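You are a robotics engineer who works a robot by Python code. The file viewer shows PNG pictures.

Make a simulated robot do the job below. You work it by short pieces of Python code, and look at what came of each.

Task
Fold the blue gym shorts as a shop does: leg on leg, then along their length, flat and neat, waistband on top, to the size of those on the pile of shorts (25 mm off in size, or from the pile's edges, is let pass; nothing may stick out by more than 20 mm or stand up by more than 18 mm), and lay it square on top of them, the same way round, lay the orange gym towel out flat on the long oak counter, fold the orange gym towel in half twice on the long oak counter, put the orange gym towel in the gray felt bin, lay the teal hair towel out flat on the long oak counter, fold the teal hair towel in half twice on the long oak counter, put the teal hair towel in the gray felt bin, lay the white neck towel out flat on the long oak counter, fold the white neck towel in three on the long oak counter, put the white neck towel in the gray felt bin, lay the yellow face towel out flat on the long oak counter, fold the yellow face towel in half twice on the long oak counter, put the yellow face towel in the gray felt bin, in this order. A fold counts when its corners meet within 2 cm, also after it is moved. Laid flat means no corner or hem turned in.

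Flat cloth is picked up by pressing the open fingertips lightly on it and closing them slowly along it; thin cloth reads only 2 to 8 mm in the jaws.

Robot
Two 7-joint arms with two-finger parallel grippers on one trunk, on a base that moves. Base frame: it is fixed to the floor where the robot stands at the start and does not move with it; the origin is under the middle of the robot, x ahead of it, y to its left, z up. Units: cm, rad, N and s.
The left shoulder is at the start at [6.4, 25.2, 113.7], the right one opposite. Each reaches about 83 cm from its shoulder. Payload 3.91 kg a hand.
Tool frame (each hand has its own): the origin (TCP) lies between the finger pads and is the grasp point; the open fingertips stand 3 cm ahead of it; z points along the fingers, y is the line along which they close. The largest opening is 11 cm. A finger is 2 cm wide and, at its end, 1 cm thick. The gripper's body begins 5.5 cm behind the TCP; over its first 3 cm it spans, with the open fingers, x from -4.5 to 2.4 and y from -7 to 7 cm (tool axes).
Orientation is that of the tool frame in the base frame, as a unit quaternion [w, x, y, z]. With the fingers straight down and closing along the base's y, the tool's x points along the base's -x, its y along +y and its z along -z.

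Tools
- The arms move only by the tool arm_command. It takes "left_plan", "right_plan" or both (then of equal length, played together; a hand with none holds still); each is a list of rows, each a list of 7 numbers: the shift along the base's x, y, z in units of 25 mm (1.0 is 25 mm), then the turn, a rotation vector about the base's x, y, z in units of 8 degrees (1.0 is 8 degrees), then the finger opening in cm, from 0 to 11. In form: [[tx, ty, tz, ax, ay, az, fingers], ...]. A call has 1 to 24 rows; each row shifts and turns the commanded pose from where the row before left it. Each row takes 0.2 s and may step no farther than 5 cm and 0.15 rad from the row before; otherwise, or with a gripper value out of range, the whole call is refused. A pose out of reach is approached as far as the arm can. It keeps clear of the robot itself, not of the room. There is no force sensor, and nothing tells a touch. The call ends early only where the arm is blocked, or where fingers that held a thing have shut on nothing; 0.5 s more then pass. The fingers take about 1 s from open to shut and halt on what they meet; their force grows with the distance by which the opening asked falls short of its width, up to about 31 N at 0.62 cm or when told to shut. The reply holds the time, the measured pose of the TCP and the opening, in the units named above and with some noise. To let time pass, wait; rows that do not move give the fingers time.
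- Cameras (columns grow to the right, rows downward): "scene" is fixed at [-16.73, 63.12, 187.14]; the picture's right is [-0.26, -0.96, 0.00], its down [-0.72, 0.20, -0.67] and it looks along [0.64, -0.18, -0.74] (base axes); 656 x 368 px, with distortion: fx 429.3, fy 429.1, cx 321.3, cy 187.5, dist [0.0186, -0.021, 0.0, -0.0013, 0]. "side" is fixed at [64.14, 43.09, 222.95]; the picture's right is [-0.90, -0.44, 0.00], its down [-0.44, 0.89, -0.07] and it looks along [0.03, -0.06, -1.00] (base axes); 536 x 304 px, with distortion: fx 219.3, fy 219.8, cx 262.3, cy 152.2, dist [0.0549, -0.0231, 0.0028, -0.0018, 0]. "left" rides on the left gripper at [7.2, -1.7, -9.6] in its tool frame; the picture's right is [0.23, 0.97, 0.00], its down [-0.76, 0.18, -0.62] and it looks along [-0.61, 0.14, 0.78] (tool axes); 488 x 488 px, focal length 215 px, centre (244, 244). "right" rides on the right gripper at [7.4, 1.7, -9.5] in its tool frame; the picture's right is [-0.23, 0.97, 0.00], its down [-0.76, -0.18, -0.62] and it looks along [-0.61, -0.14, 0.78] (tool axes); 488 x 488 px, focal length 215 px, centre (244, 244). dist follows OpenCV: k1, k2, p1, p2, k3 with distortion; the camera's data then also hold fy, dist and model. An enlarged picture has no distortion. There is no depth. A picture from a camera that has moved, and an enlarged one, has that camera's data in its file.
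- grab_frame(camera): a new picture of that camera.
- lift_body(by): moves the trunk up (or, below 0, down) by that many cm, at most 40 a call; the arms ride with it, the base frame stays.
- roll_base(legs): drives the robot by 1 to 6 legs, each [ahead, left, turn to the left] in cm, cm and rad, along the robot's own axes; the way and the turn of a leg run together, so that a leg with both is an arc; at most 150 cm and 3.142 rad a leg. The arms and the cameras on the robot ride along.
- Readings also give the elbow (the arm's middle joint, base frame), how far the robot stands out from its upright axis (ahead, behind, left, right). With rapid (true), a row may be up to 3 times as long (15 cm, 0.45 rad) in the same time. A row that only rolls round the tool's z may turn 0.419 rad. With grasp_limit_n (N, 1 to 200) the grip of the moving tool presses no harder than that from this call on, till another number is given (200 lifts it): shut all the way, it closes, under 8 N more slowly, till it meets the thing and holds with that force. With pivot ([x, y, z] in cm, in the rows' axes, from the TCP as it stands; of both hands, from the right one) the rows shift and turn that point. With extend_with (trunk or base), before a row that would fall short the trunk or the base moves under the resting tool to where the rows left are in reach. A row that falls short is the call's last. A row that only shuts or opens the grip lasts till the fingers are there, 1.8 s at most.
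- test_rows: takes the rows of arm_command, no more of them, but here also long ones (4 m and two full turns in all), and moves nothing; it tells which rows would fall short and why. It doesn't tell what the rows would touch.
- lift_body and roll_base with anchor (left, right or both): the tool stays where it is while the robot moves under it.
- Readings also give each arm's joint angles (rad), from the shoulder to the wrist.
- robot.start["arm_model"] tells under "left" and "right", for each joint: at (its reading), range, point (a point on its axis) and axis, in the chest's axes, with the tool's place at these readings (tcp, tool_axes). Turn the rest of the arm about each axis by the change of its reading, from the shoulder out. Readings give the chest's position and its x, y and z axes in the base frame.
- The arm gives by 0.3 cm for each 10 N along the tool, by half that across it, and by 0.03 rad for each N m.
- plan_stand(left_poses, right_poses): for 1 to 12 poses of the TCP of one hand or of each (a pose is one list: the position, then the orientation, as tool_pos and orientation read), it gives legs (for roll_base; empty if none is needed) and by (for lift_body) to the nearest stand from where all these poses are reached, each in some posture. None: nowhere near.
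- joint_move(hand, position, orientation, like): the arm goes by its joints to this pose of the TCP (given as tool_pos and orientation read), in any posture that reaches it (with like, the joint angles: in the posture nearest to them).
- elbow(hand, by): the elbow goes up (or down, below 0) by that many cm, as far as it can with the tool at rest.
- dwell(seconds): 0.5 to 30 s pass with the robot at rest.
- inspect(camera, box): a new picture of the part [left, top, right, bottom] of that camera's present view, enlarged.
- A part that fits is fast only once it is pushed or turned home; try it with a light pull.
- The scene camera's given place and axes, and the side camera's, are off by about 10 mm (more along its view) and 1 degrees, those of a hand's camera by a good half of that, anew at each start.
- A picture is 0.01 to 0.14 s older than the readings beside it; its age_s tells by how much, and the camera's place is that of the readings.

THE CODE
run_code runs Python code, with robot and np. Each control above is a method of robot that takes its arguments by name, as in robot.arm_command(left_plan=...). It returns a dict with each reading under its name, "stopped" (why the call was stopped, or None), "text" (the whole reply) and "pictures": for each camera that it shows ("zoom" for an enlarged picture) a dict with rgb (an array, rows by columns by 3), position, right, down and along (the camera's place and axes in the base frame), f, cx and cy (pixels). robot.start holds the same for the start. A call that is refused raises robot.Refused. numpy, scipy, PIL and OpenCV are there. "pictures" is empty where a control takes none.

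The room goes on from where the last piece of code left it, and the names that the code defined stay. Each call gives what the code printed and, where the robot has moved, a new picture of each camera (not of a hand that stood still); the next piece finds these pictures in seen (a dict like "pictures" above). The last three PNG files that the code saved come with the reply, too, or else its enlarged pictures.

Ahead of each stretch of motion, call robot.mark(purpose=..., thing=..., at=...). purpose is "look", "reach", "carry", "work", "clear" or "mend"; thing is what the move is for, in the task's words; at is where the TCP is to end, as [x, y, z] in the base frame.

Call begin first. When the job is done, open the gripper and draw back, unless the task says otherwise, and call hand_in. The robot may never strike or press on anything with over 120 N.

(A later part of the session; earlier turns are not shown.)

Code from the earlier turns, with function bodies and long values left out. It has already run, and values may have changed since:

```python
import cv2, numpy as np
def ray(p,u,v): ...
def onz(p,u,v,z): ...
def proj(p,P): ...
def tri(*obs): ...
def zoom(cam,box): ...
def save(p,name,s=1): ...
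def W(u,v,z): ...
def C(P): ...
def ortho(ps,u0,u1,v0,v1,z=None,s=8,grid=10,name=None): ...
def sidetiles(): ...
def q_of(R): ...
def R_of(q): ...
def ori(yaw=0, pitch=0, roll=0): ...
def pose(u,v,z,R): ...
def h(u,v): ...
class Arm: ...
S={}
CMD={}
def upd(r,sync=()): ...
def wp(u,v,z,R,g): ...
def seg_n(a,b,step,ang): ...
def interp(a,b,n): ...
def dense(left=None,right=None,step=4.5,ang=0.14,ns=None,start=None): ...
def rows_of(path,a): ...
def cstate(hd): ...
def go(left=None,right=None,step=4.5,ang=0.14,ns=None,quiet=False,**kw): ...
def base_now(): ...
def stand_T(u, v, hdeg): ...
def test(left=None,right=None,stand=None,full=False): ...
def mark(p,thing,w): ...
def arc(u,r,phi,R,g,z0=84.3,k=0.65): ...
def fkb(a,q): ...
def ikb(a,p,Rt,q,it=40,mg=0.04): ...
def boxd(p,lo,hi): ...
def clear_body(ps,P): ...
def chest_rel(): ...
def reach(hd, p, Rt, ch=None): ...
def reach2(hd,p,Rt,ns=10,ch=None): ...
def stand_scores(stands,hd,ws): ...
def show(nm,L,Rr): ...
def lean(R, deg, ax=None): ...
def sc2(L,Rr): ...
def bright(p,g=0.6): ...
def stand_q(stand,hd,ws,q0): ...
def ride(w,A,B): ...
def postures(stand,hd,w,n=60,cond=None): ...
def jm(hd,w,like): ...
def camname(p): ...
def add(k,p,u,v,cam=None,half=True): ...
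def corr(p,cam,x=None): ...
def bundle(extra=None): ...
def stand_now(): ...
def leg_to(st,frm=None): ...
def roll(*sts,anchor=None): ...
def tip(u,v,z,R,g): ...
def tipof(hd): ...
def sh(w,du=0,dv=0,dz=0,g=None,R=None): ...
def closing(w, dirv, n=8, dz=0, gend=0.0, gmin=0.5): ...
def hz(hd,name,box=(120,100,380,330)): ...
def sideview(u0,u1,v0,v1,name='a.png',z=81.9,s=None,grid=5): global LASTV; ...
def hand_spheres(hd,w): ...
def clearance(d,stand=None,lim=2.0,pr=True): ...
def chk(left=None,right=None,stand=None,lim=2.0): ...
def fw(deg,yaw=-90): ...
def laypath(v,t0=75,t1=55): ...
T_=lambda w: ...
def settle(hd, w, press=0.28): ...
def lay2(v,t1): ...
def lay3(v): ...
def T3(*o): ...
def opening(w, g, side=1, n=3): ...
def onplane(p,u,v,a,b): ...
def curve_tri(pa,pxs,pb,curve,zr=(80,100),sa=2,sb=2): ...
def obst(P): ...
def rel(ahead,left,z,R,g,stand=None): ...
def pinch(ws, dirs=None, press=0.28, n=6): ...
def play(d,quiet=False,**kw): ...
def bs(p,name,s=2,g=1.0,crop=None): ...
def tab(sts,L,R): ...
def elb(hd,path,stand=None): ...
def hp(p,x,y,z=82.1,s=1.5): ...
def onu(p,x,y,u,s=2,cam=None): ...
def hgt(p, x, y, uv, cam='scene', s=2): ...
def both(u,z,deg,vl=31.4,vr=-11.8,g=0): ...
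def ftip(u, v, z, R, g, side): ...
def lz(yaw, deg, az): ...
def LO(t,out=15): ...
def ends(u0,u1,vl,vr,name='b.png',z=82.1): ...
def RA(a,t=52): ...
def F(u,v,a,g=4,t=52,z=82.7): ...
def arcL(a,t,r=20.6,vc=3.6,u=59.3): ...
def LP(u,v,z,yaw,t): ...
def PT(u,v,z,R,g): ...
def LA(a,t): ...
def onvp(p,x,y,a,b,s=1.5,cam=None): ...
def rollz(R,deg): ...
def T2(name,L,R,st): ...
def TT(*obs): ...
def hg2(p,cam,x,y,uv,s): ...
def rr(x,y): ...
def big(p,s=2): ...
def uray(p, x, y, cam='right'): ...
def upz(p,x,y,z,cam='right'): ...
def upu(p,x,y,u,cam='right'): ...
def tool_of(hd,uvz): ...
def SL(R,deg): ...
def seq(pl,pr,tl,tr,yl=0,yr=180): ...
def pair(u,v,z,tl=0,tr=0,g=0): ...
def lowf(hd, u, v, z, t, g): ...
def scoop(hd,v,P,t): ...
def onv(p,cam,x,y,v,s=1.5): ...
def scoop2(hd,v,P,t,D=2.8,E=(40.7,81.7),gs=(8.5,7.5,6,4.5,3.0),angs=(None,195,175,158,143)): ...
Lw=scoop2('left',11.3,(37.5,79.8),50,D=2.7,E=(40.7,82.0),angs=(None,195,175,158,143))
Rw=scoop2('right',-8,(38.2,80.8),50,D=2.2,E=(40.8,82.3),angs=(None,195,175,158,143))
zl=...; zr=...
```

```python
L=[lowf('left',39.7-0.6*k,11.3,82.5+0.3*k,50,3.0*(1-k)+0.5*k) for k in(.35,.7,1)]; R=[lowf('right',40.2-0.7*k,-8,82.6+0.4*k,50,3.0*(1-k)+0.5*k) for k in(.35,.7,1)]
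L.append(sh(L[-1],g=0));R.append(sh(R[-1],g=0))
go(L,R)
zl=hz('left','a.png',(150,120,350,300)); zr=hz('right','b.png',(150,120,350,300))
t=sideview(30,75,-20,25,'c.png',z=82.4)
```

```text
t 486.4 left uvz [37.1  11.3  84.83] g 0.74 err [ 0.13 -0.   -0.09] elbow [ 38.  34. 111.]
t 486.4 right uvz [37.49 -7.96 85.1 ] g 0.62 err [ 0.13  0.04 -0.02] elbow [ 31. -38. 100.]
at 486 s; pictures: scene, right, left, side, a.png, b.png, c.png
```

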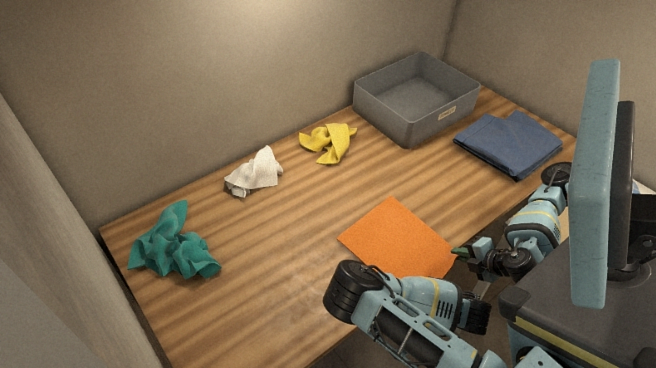

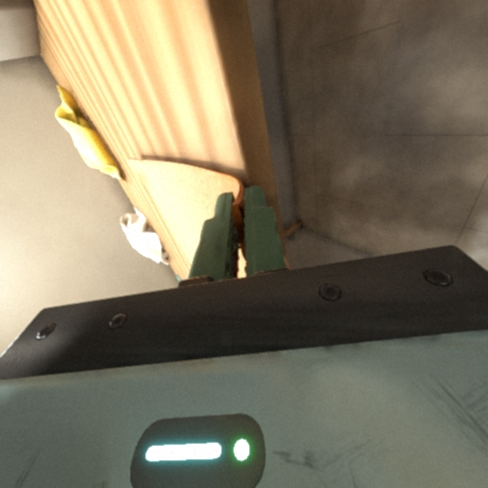

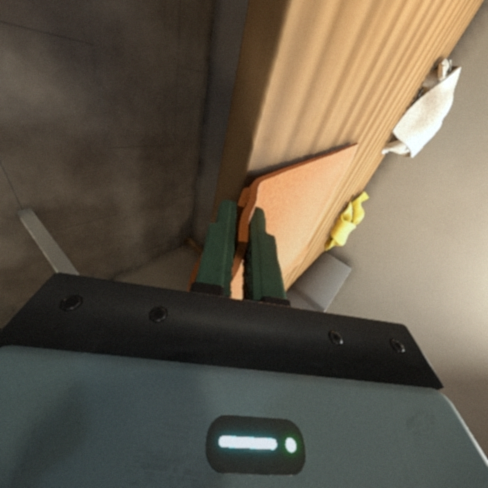

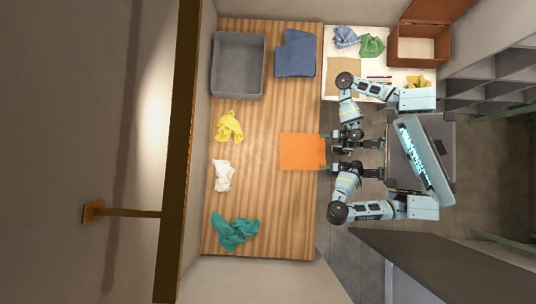

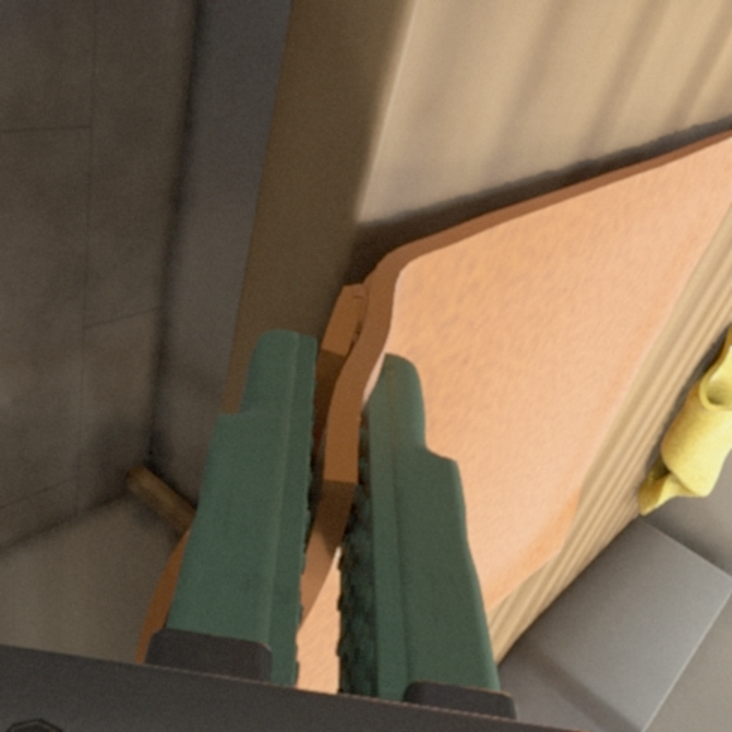

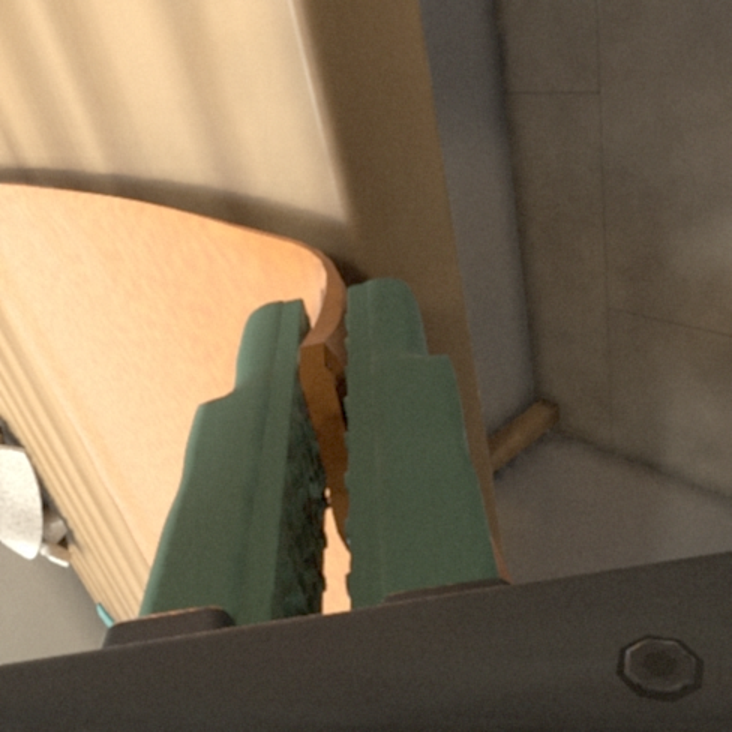

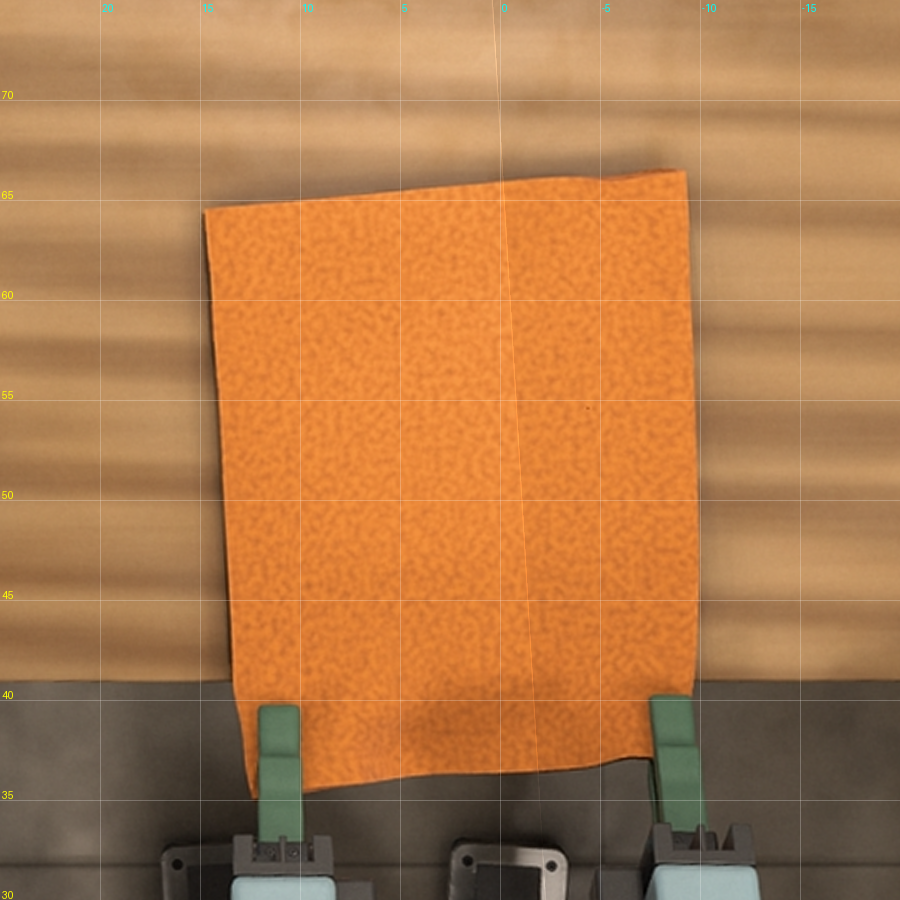

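```python
zl2=zoom('left',(195,180,285,300)); bs(zl2,'a.png',2,1.8); zr2=zoom('right',(200,170,290,290)); bs(zr2,'b.png',2,1.8)
p2=zoom('scene',(385,225,475,295)); bs(p2,'c.png',2,1.3)
```

```text
at 486 s; pictures: a.png, b.png, c.png
```

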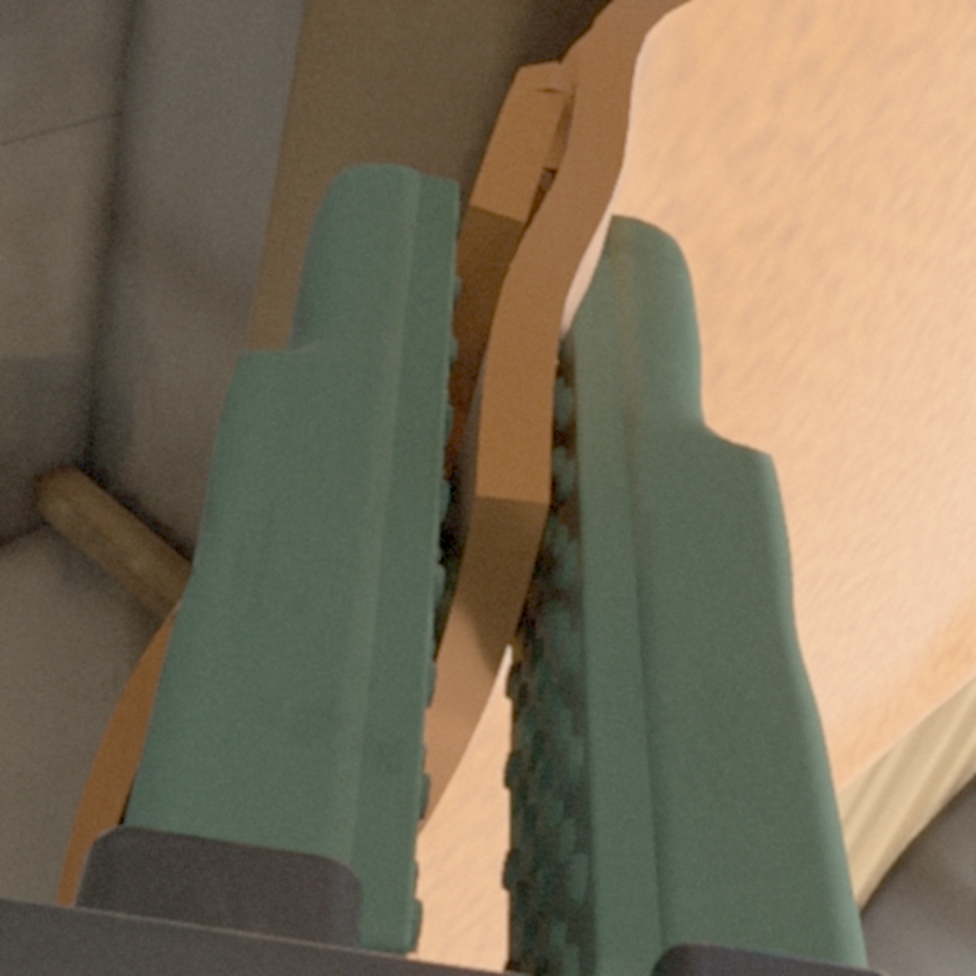

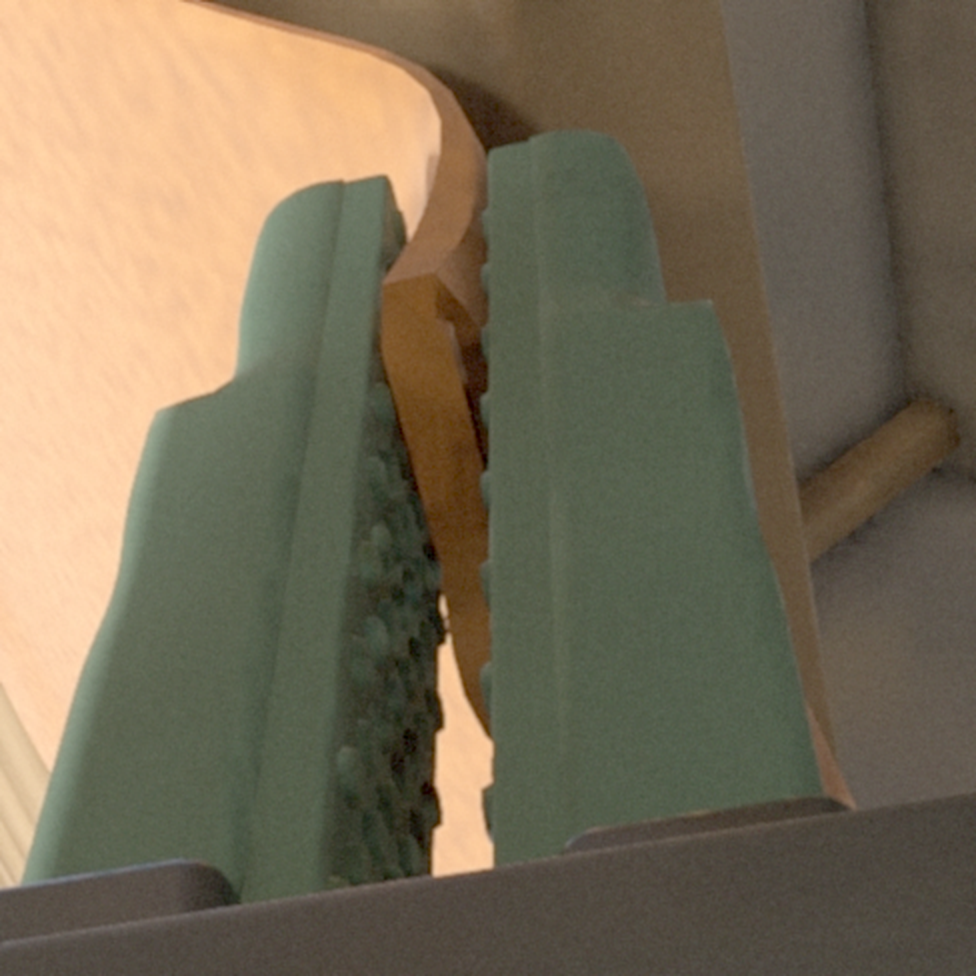

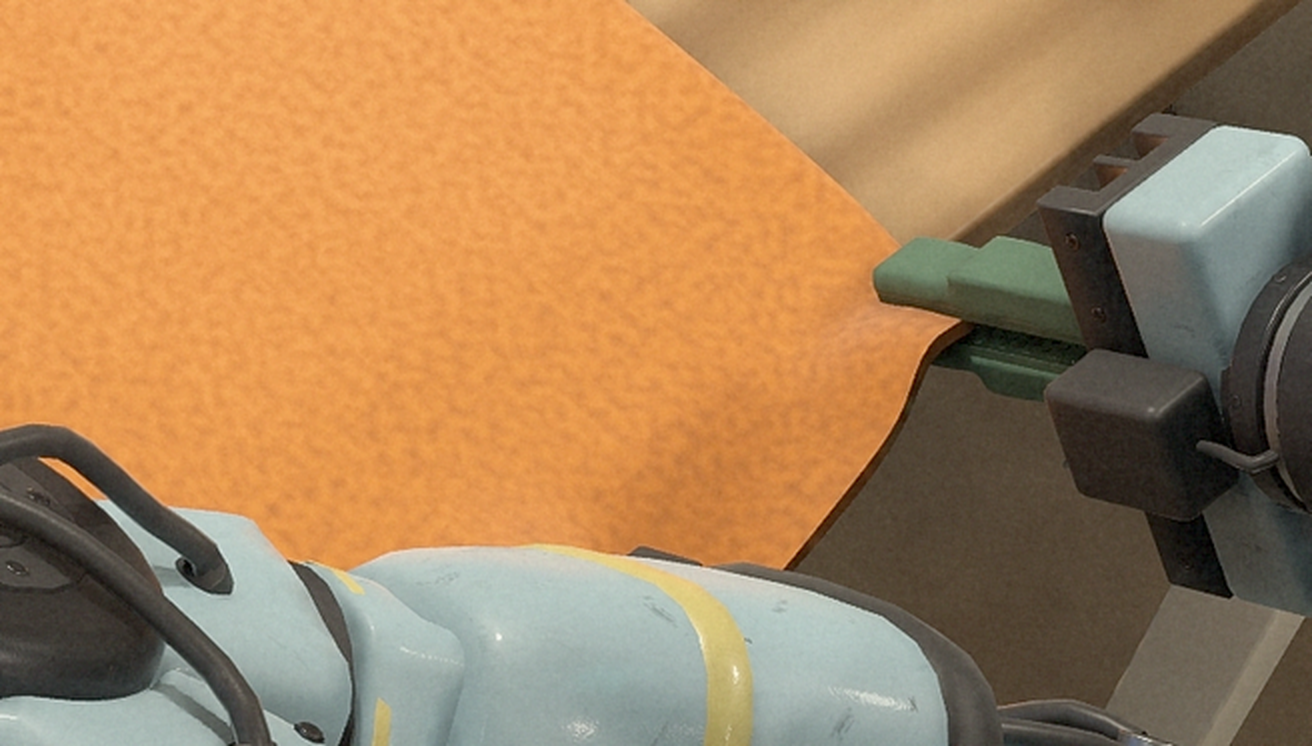

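```python
L=[lowf('left',39.0,11.5,82.8,50,1.8),lowf('left',37.3,11.7,82.9,50,1.8)]
if chk(L,None):
    mark('mend','orange gym towel',L[-1])
    go(L,None,step=[0.3,0.5],ns=[2,4])
    zl2=zoom('left',(185,160,305,300)); bs(zl2,'a.png',2,1.8)
    t=sideview(30,75,-20,25,'c.png',z=82.4)
else: print('no')
```

```text
t 488.1 left uvz [35.7  11.75 85.54] g 1.79 err [0.12 0.05 0.02] elbow [ 38.  34. 111.]
at 489 s; pictures: scene, left, side, a.png, c.png
```

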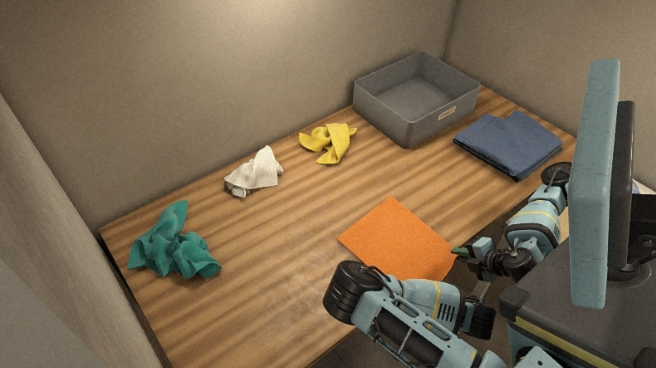

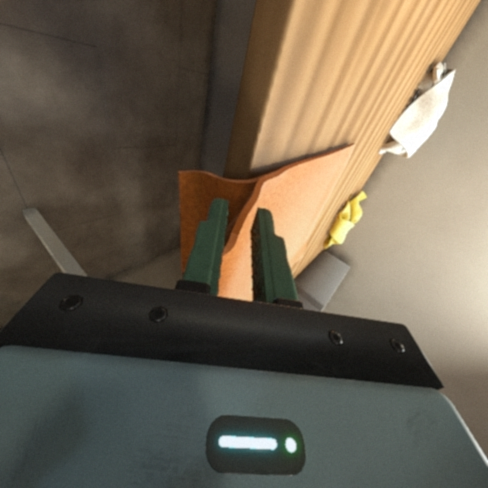

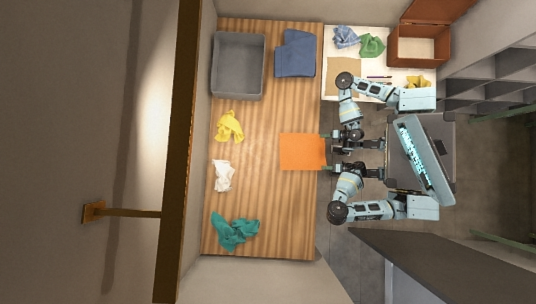

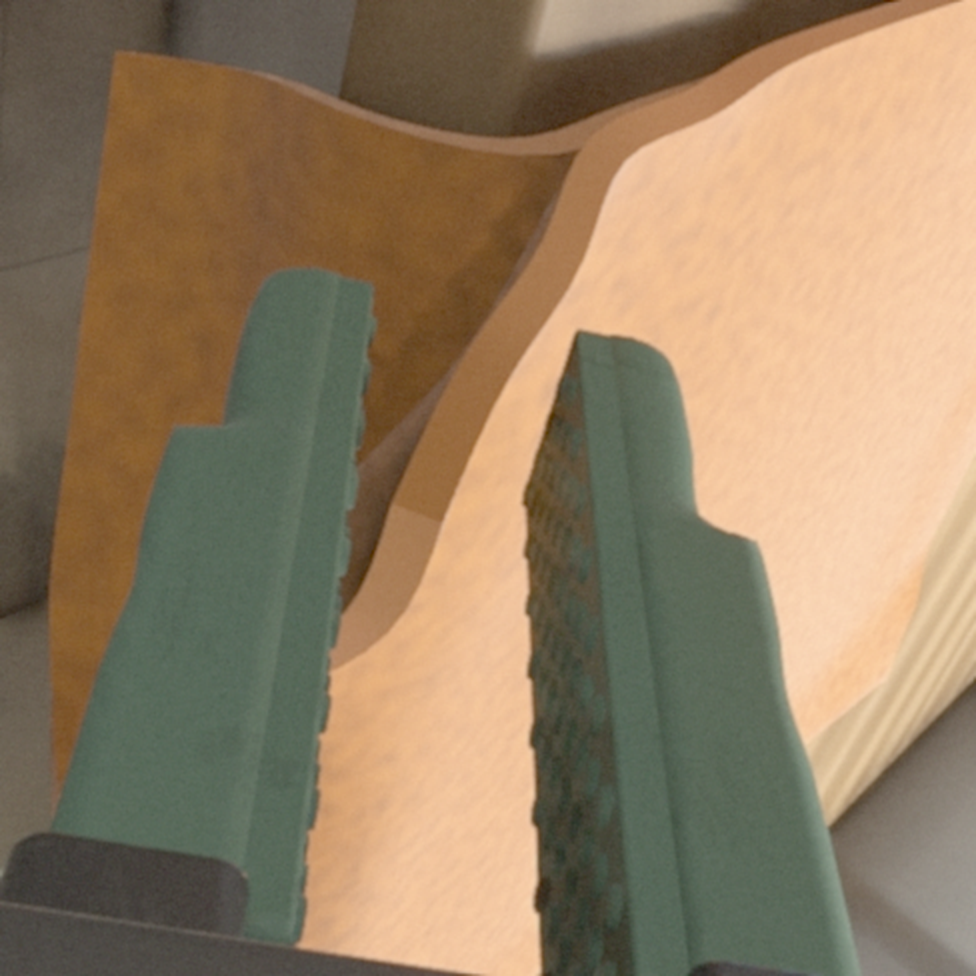

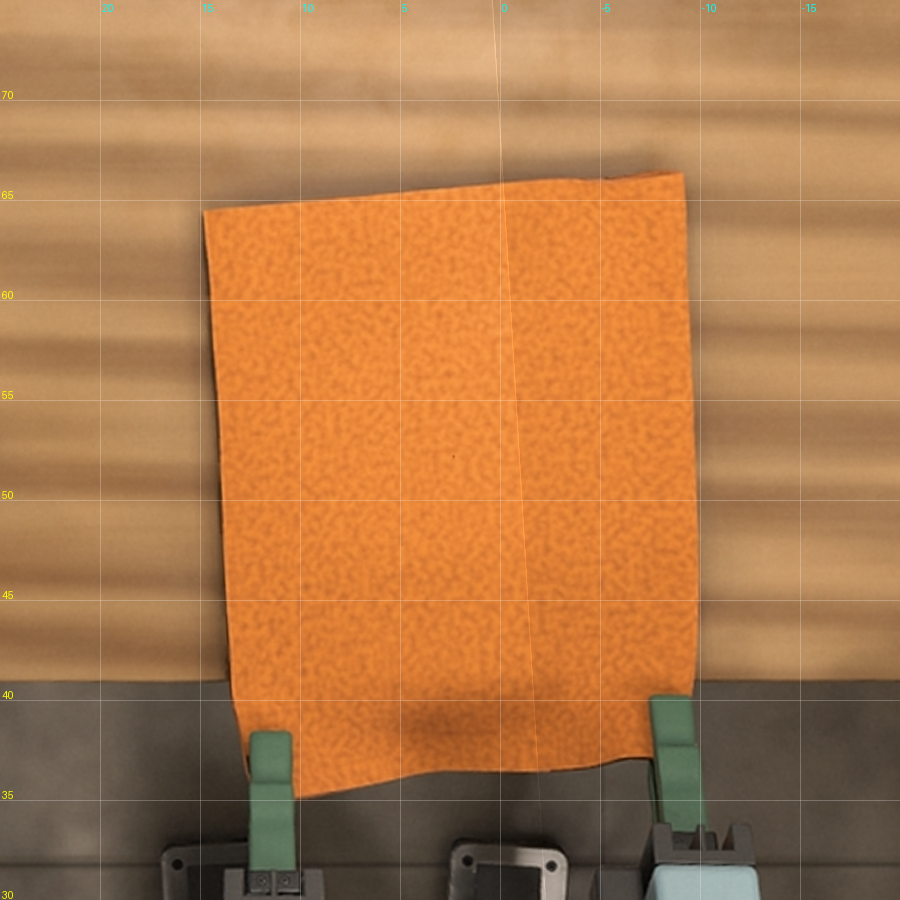

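```python
for t in (65,75,85,95):
    for az in (0,-15,-30):
        Rr_=LA(az,t)
        Lw=[PT(38,11.5,81,LA(az/2,(50+t)/2),4),PT(36,11.5,81.2,Rr_,4),PT(40,11.5,81.2,Rr_,4),PT(39.8,11.5,82.3,Rr_,0),PT(45,11.5,90,fw(30,-90),0)]
        print(t,az,test(Lw,None)[:200], clearance(dense(Lw,None,step=2.5),pr=False))
print('low corner',hg2(zl2,'left',115,52,(37.8,13.3),2),onv(zl2,'left',115,52,13.0,2),onv(zl2,'left',420,515,12.5,2))
```

```text
65 0 every row is in reach {}
65 -15 every row is in reach {}
65 -30 every row is in reach {}
75 0 every row is in reach {}
75 -15 every row is in reach {}
75 -30 every row is in reach {}
85 0 every row is in reach {}
85 -15 every row is in reach {}
85 -30 every row is in reach {}
95 0 every row is in reach {}
95 -15 every row is in reach {}
95 -30 every row is in reach {}
low corner (array([36.9, 13.3, 79.2]), 0.07) [37.5 13.  78.6] [35.  12.5 85.4]
at 489 s; pictures: scene, side
```

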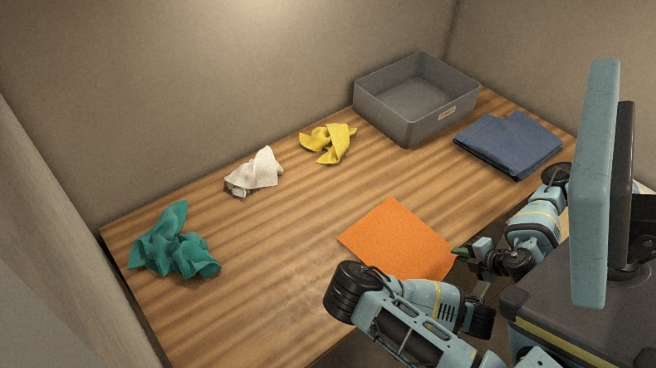

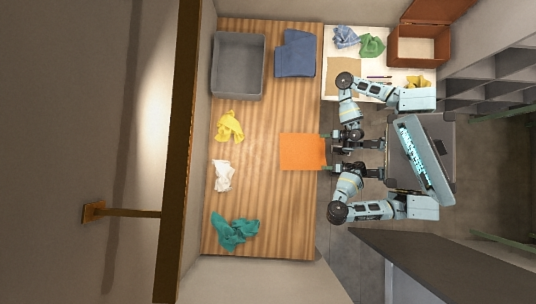

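```python
for t in (105,115,125,135):
    for az in (0,-12):
        f=lambda u,z,tt,g: ftip(u,11.3,z,LA(az,tt),g,-1)
        Lw=[f(35,82.3,65,3),f(34.5,79,90,4.5),f(36,76.3,t,5),f(39.6,77.8,t,5),f(39,80,t-8,3),f(39.3,82,90,0),PT(45,11.5,90,fw(30,-90),0)]
        print(t,az,test(Lw,None)[:200], clearance(dense(Lw,None,step=2.5),pr=False),elb('left',Lw)[3])
```

```text
105 0 left hand would fall short: row 2, 3, 4, 5, 6, 7 (row 2: joint 3, 6 at its end (1 is at the shoulder); short by 3.9 cm and 0.436 rad; another posture of the arm reaches t {} [15.0, 40.0, 84.0]
105 -12 every row is in reach {} [14.0, 44.0, 86.0]
115 0 left hand would fall short: row 2, 3, 4, 5, 6, 7 (row 2: joint 3, 6 at its end (1 is at the shoulder); short by 3.9 cm and 0.436 rad; another posture of the arm reaches t {} [13.0, 39.0, 83.0]
115 -12 every row is in reach {} [14.0, 43.0, 85.0]
125 0 left hand would fall short: row 2, 3, 4, 5, 6, 7 (row 2: joint 3, 6 at its end (1 is at the shoulder); short by 3.9 cm and 0.436 rad; another posture of the arm reaches t {} [12.0, 37.0, 82.0]
125 -12 every row is in reach {} [14.0, 40.0, 84.0]
135 0 left hand would fall short: row 2, 3, 4, 5, 6, 7 (row 2: joint 3, 6 at its end (1 is at the shoulder); short by 3.9 cm and 0.436 rad; another posture of the arm reaches t {} [11.0, 34.0, 81.0]
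135 -12 every row is in reach {} [13.0, 38.0, 83.0]
at 489 s; pictures: scene, side
```

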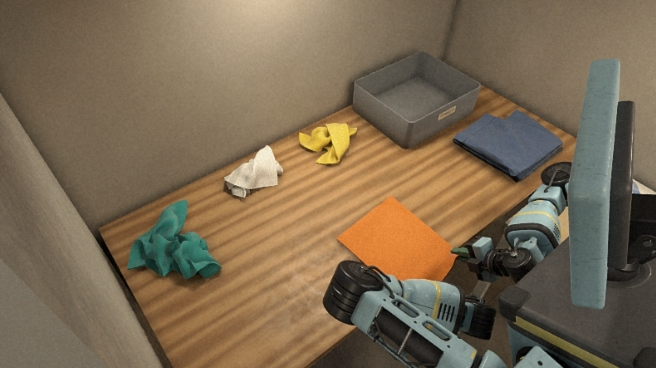

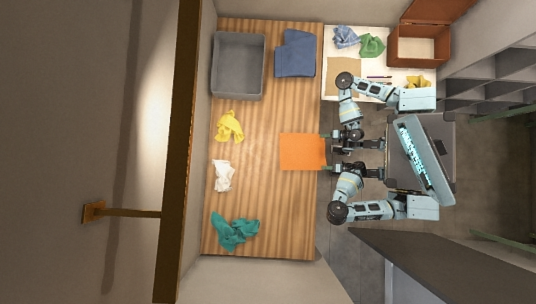

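```python
lf=lambda u,z,tt,g,v=11.0,az=-12: ftip(u,v,z,LA(az,tt),g,-1)
Lw=[lf(35,82.4,62,3,11.5,-8),lf(34.3,79.3,90,4.5),lf(36,75.8,120,5)]
if chk(Lw+[lf(39.6,77.8,120,5),lf(39,80,112,3),lf(39.3,82,90,0),PT(45,11.5,90,fw(30,-90),0),PT(54,11.5,92,fw(0,-90),0),PT(62,11.5,83.5,fw(0,-90),0)],None):
    mark('mend','orange gym towel',Lw[-1])
    go(Lw,None,step=2)
    zl=hz('left','a.png',(120,90,380,300))
    t=sideview(30,75,-20,25,'c.png',z=82.4)
```

```text
t 494.2 left uvz [32.32 11.71 76.48] g 5.02 err [ 0.09 -0.09  0.01] elbow [12. 41. 84.]
at 494 s; pictures: scene, left, side, a.png, c.png
```

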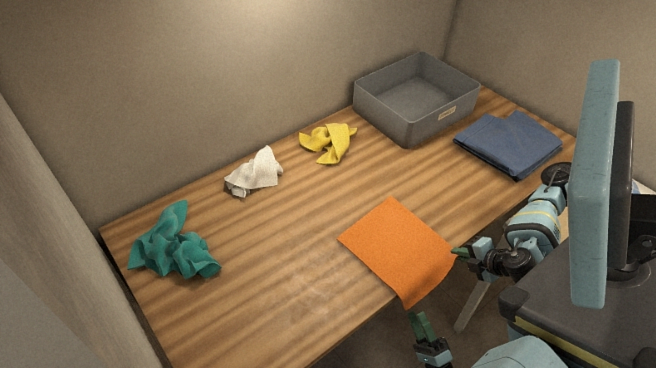

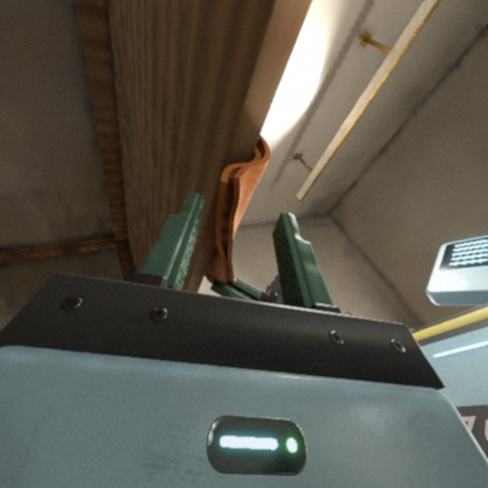

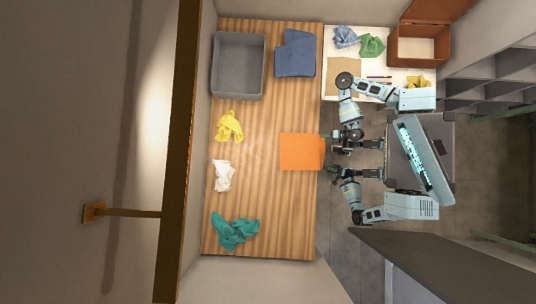

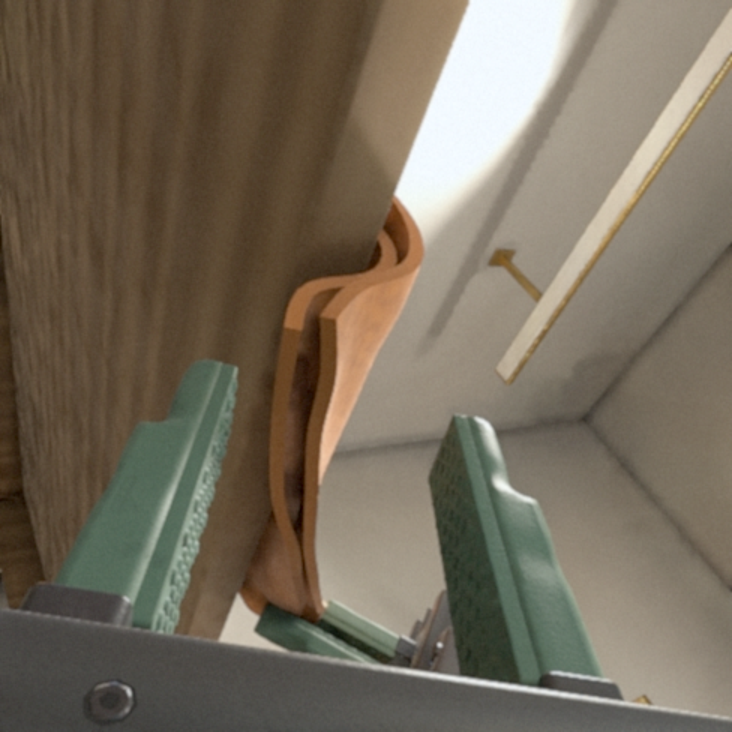

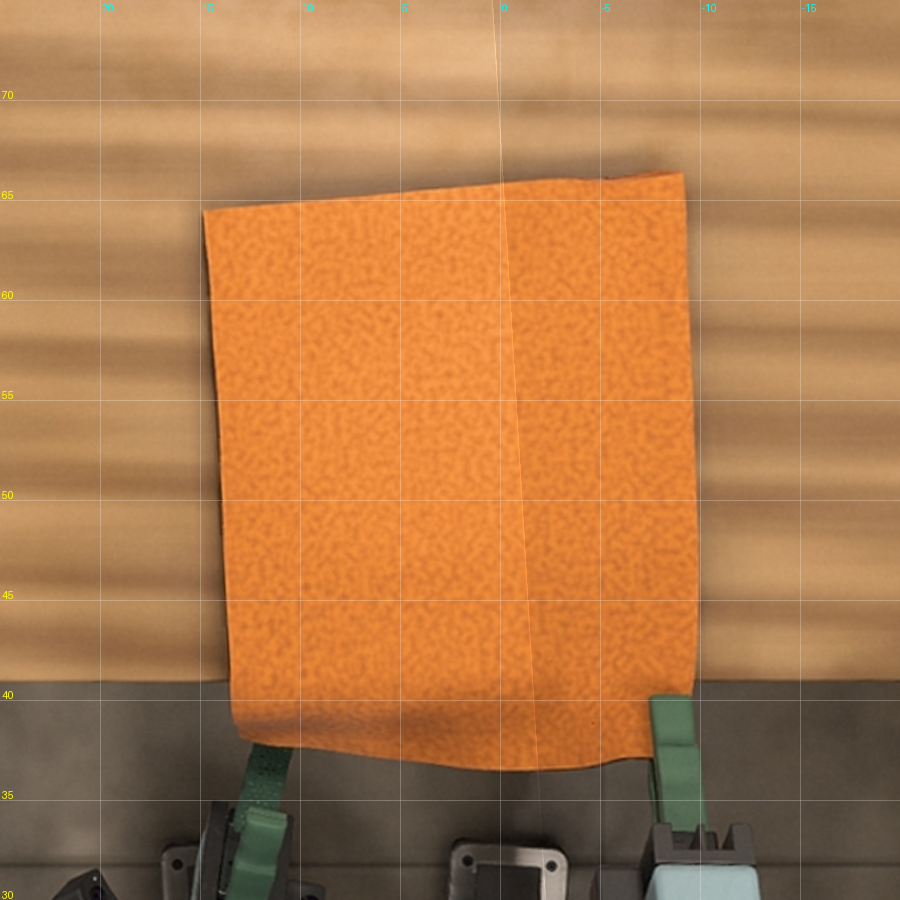

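```python
print('top',hg2(zl,'left',328,320,(37.95,13.0),1.5),onv(zl,'left',328,320,13.0),'bot',onv(zl,'left',292,328,13.0),'bend',onv(zl,'left',410,270,13.3),onv(zl,'left',305,290,13.1),'edge',onv(zl,'left',395,196,13.5),'edge low',onv(zl,'left',335,150,14),'tip',onv(zl,'left',238,367,12.0))
print('hem',onv(zl,'left',322,400,11),onv(zl,'left',282,400,11))
```

```text
top (array([36.6, 12.9, 77.6]), 0.08) [36.4 13.  77.5] bot [36.2 13.  76.4] bend [38.1 13.3 80.7] [37.4 13.1 77.3] edge [41.7 13.5 82.2] edge low [43.  14.  80.5] tip [36.1 12.  75.3]
hem [35.9 11.  77.7] [36.  11.  76.7]
at 494 s; pictures: none, as the robot has not moved
```

```python
Lw=[PT(35.9,11.3,77.3,LA(-12,127),4.2),PT(38.1,11.0,79.6,LA(-12,131),3.6)]
if chk(Lw,None):
    mark('reach','orange gym towel',Lw[-1])
    go(Lw,None,step=1)
    zl=hz('left','a.png',(150,120,350,300))
    print(onv(zl,'left',328,320,13.0))
```

```text
t 496.2 left uvz [36.   11.48 77.54] g 3.61 err [ 0.11  0.01 -0.09] elbow [15. 38. 83.]
[38.1 13.  78. ]
at 496 s; pictures: scene, left, side, a.png
```

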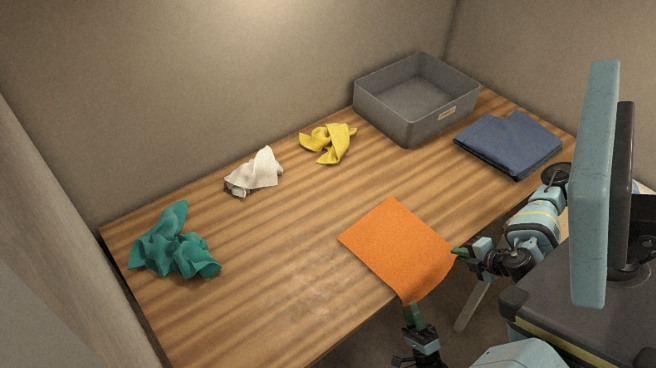

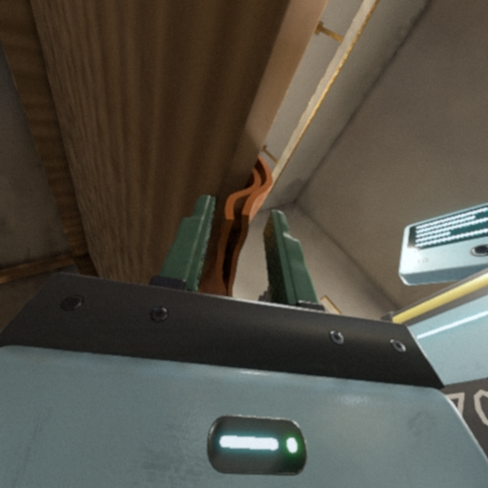

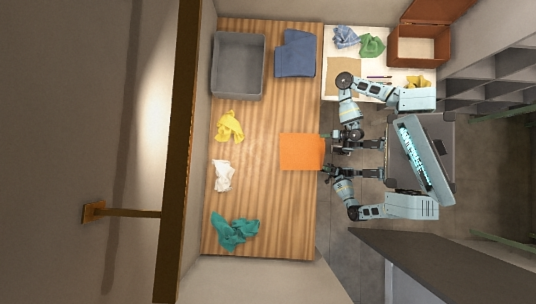

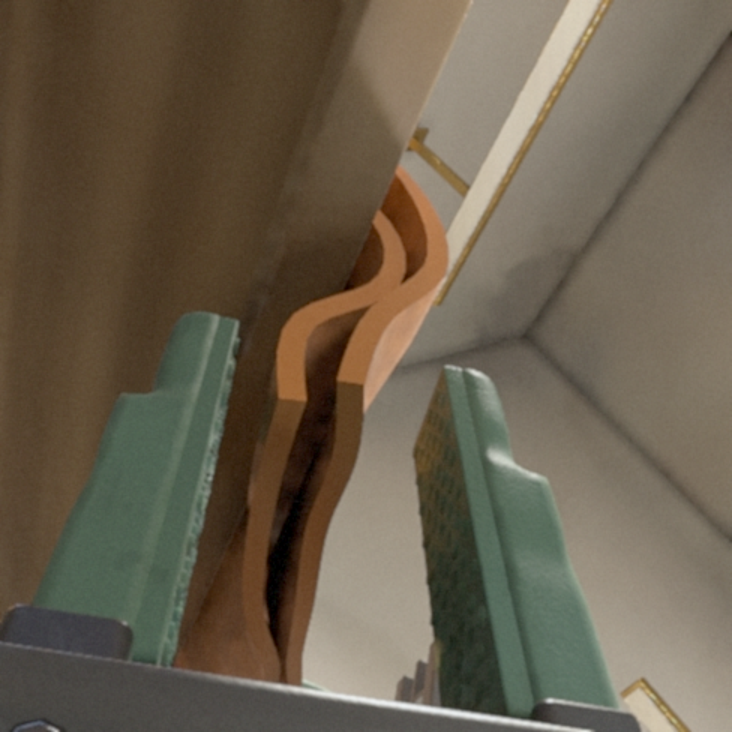

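```python
def ontool(p,hd,x,y,tx,s=1.5):
    o,d=ray(corr(p,hd),(x+.5)/s-.5,(y+.5)/s-.5); R=R_of(S[hd+'_orientation']);o=R.T@(o-np.array(S[hd+'_tool_pos']));d=R.T@d
    return (o+d*(tx-o[0])/d[0]).round(2)
print('tip',ontool(zl,'left',238,320,1.0),'top',ontool(zl,'left',350,382,1.8),'bot',ontool(zl,'left',291,400,1.8))
w=CMD['left']
go([sh(w,g=1.8),sh(w,g=0)],None,ns=[2,1])
zl=hz('left','a.png',(170,140,330,300))
```

```text
tip [ 1.   -2.19  2.73] top [ 1.8  -0.38  0.04] bot [ 1.8  -1.2  -0.75]
t 497.8 left uvz [35.95 11.37 77.55] g 0.52 err [ 0.07 -0.11 -0.08] elbow [15. 38. 83.]
at 498 s; pictures: scene, left, side, a.png
```

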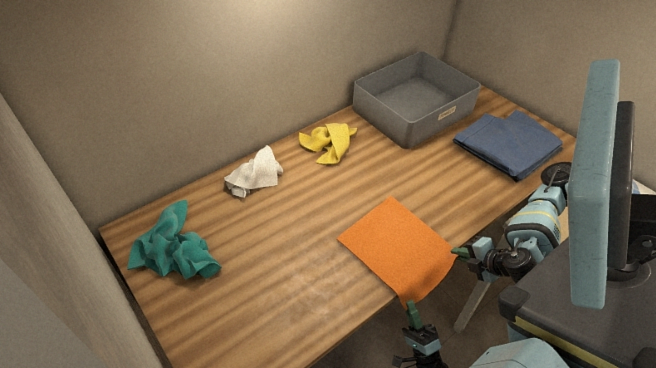

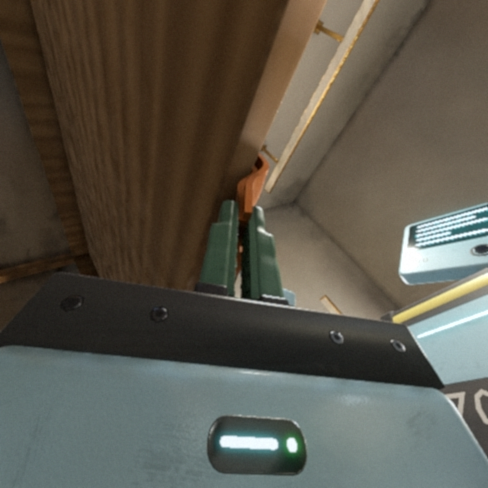

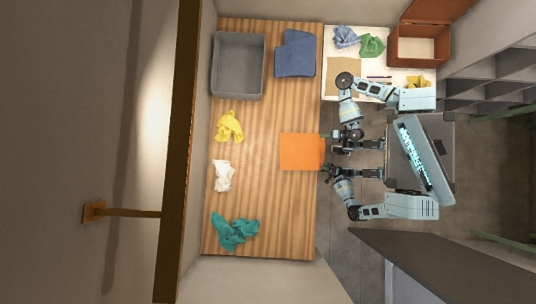

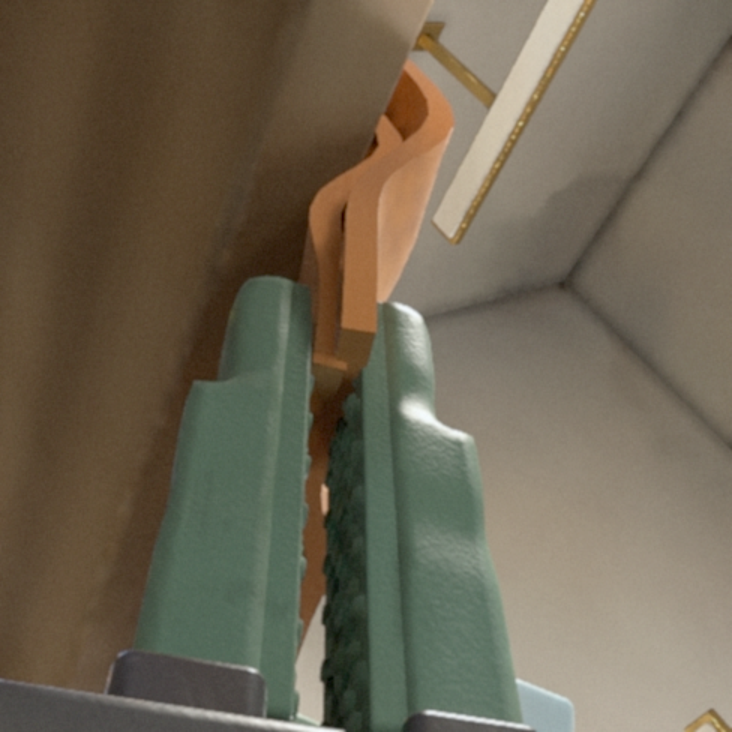

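```python
L=[PT(37.8,11.1,82.0,LA(-12,100),0),PT(39.3,11.4,85,LA(-10,62),0),PT(44.5,11.8,90.5,LA(-6,32),0),PT(53.5,12.3,92,LA(-2,5),0),PT(59.5,12.6,87.5,LA(0,0),0),PT(61.3,12.8,84.3,LA(2,0),0)]
wr=CMD['right']
R=[wr,PT(40.3,-8,84.8,RA(0,46),0),PT(46,-8,90.5,RA(0,28),0),PT(55.2,-7.9,92,RA(2,5),0),PT(61.3,-7.8,87.5,RA(3,0),0),PT(63.2,-7.7,84.3,RA(4,0),0)]
if chk(L,R):
    mark('work','orange gym towel',R[-1])
    go(L,R,step=[1.5,1.5,2.5,2.5,2.5,1.5])
    zl=hz('left','a.png',(120,90,380,300)); zr=hz('right','b.png',(120,90,380,300))
    t=sideview(40,75,-20,25,'c.png',z=83)
```

```text
t 503.8 left uvz [61.23 12.69 87.33] g 0.50 err [-0.07 -0.11  0.03] elbow [ 37.  32. 105.]
t 503.8 right uvz [63.25 -7.63 87.36] g 0.65 err [0.05 0.07 0.06] elbow [ 38. -25. 108.]
at 504 s; pictures: scene, right, left, side, a.png, b.png, c.png
```

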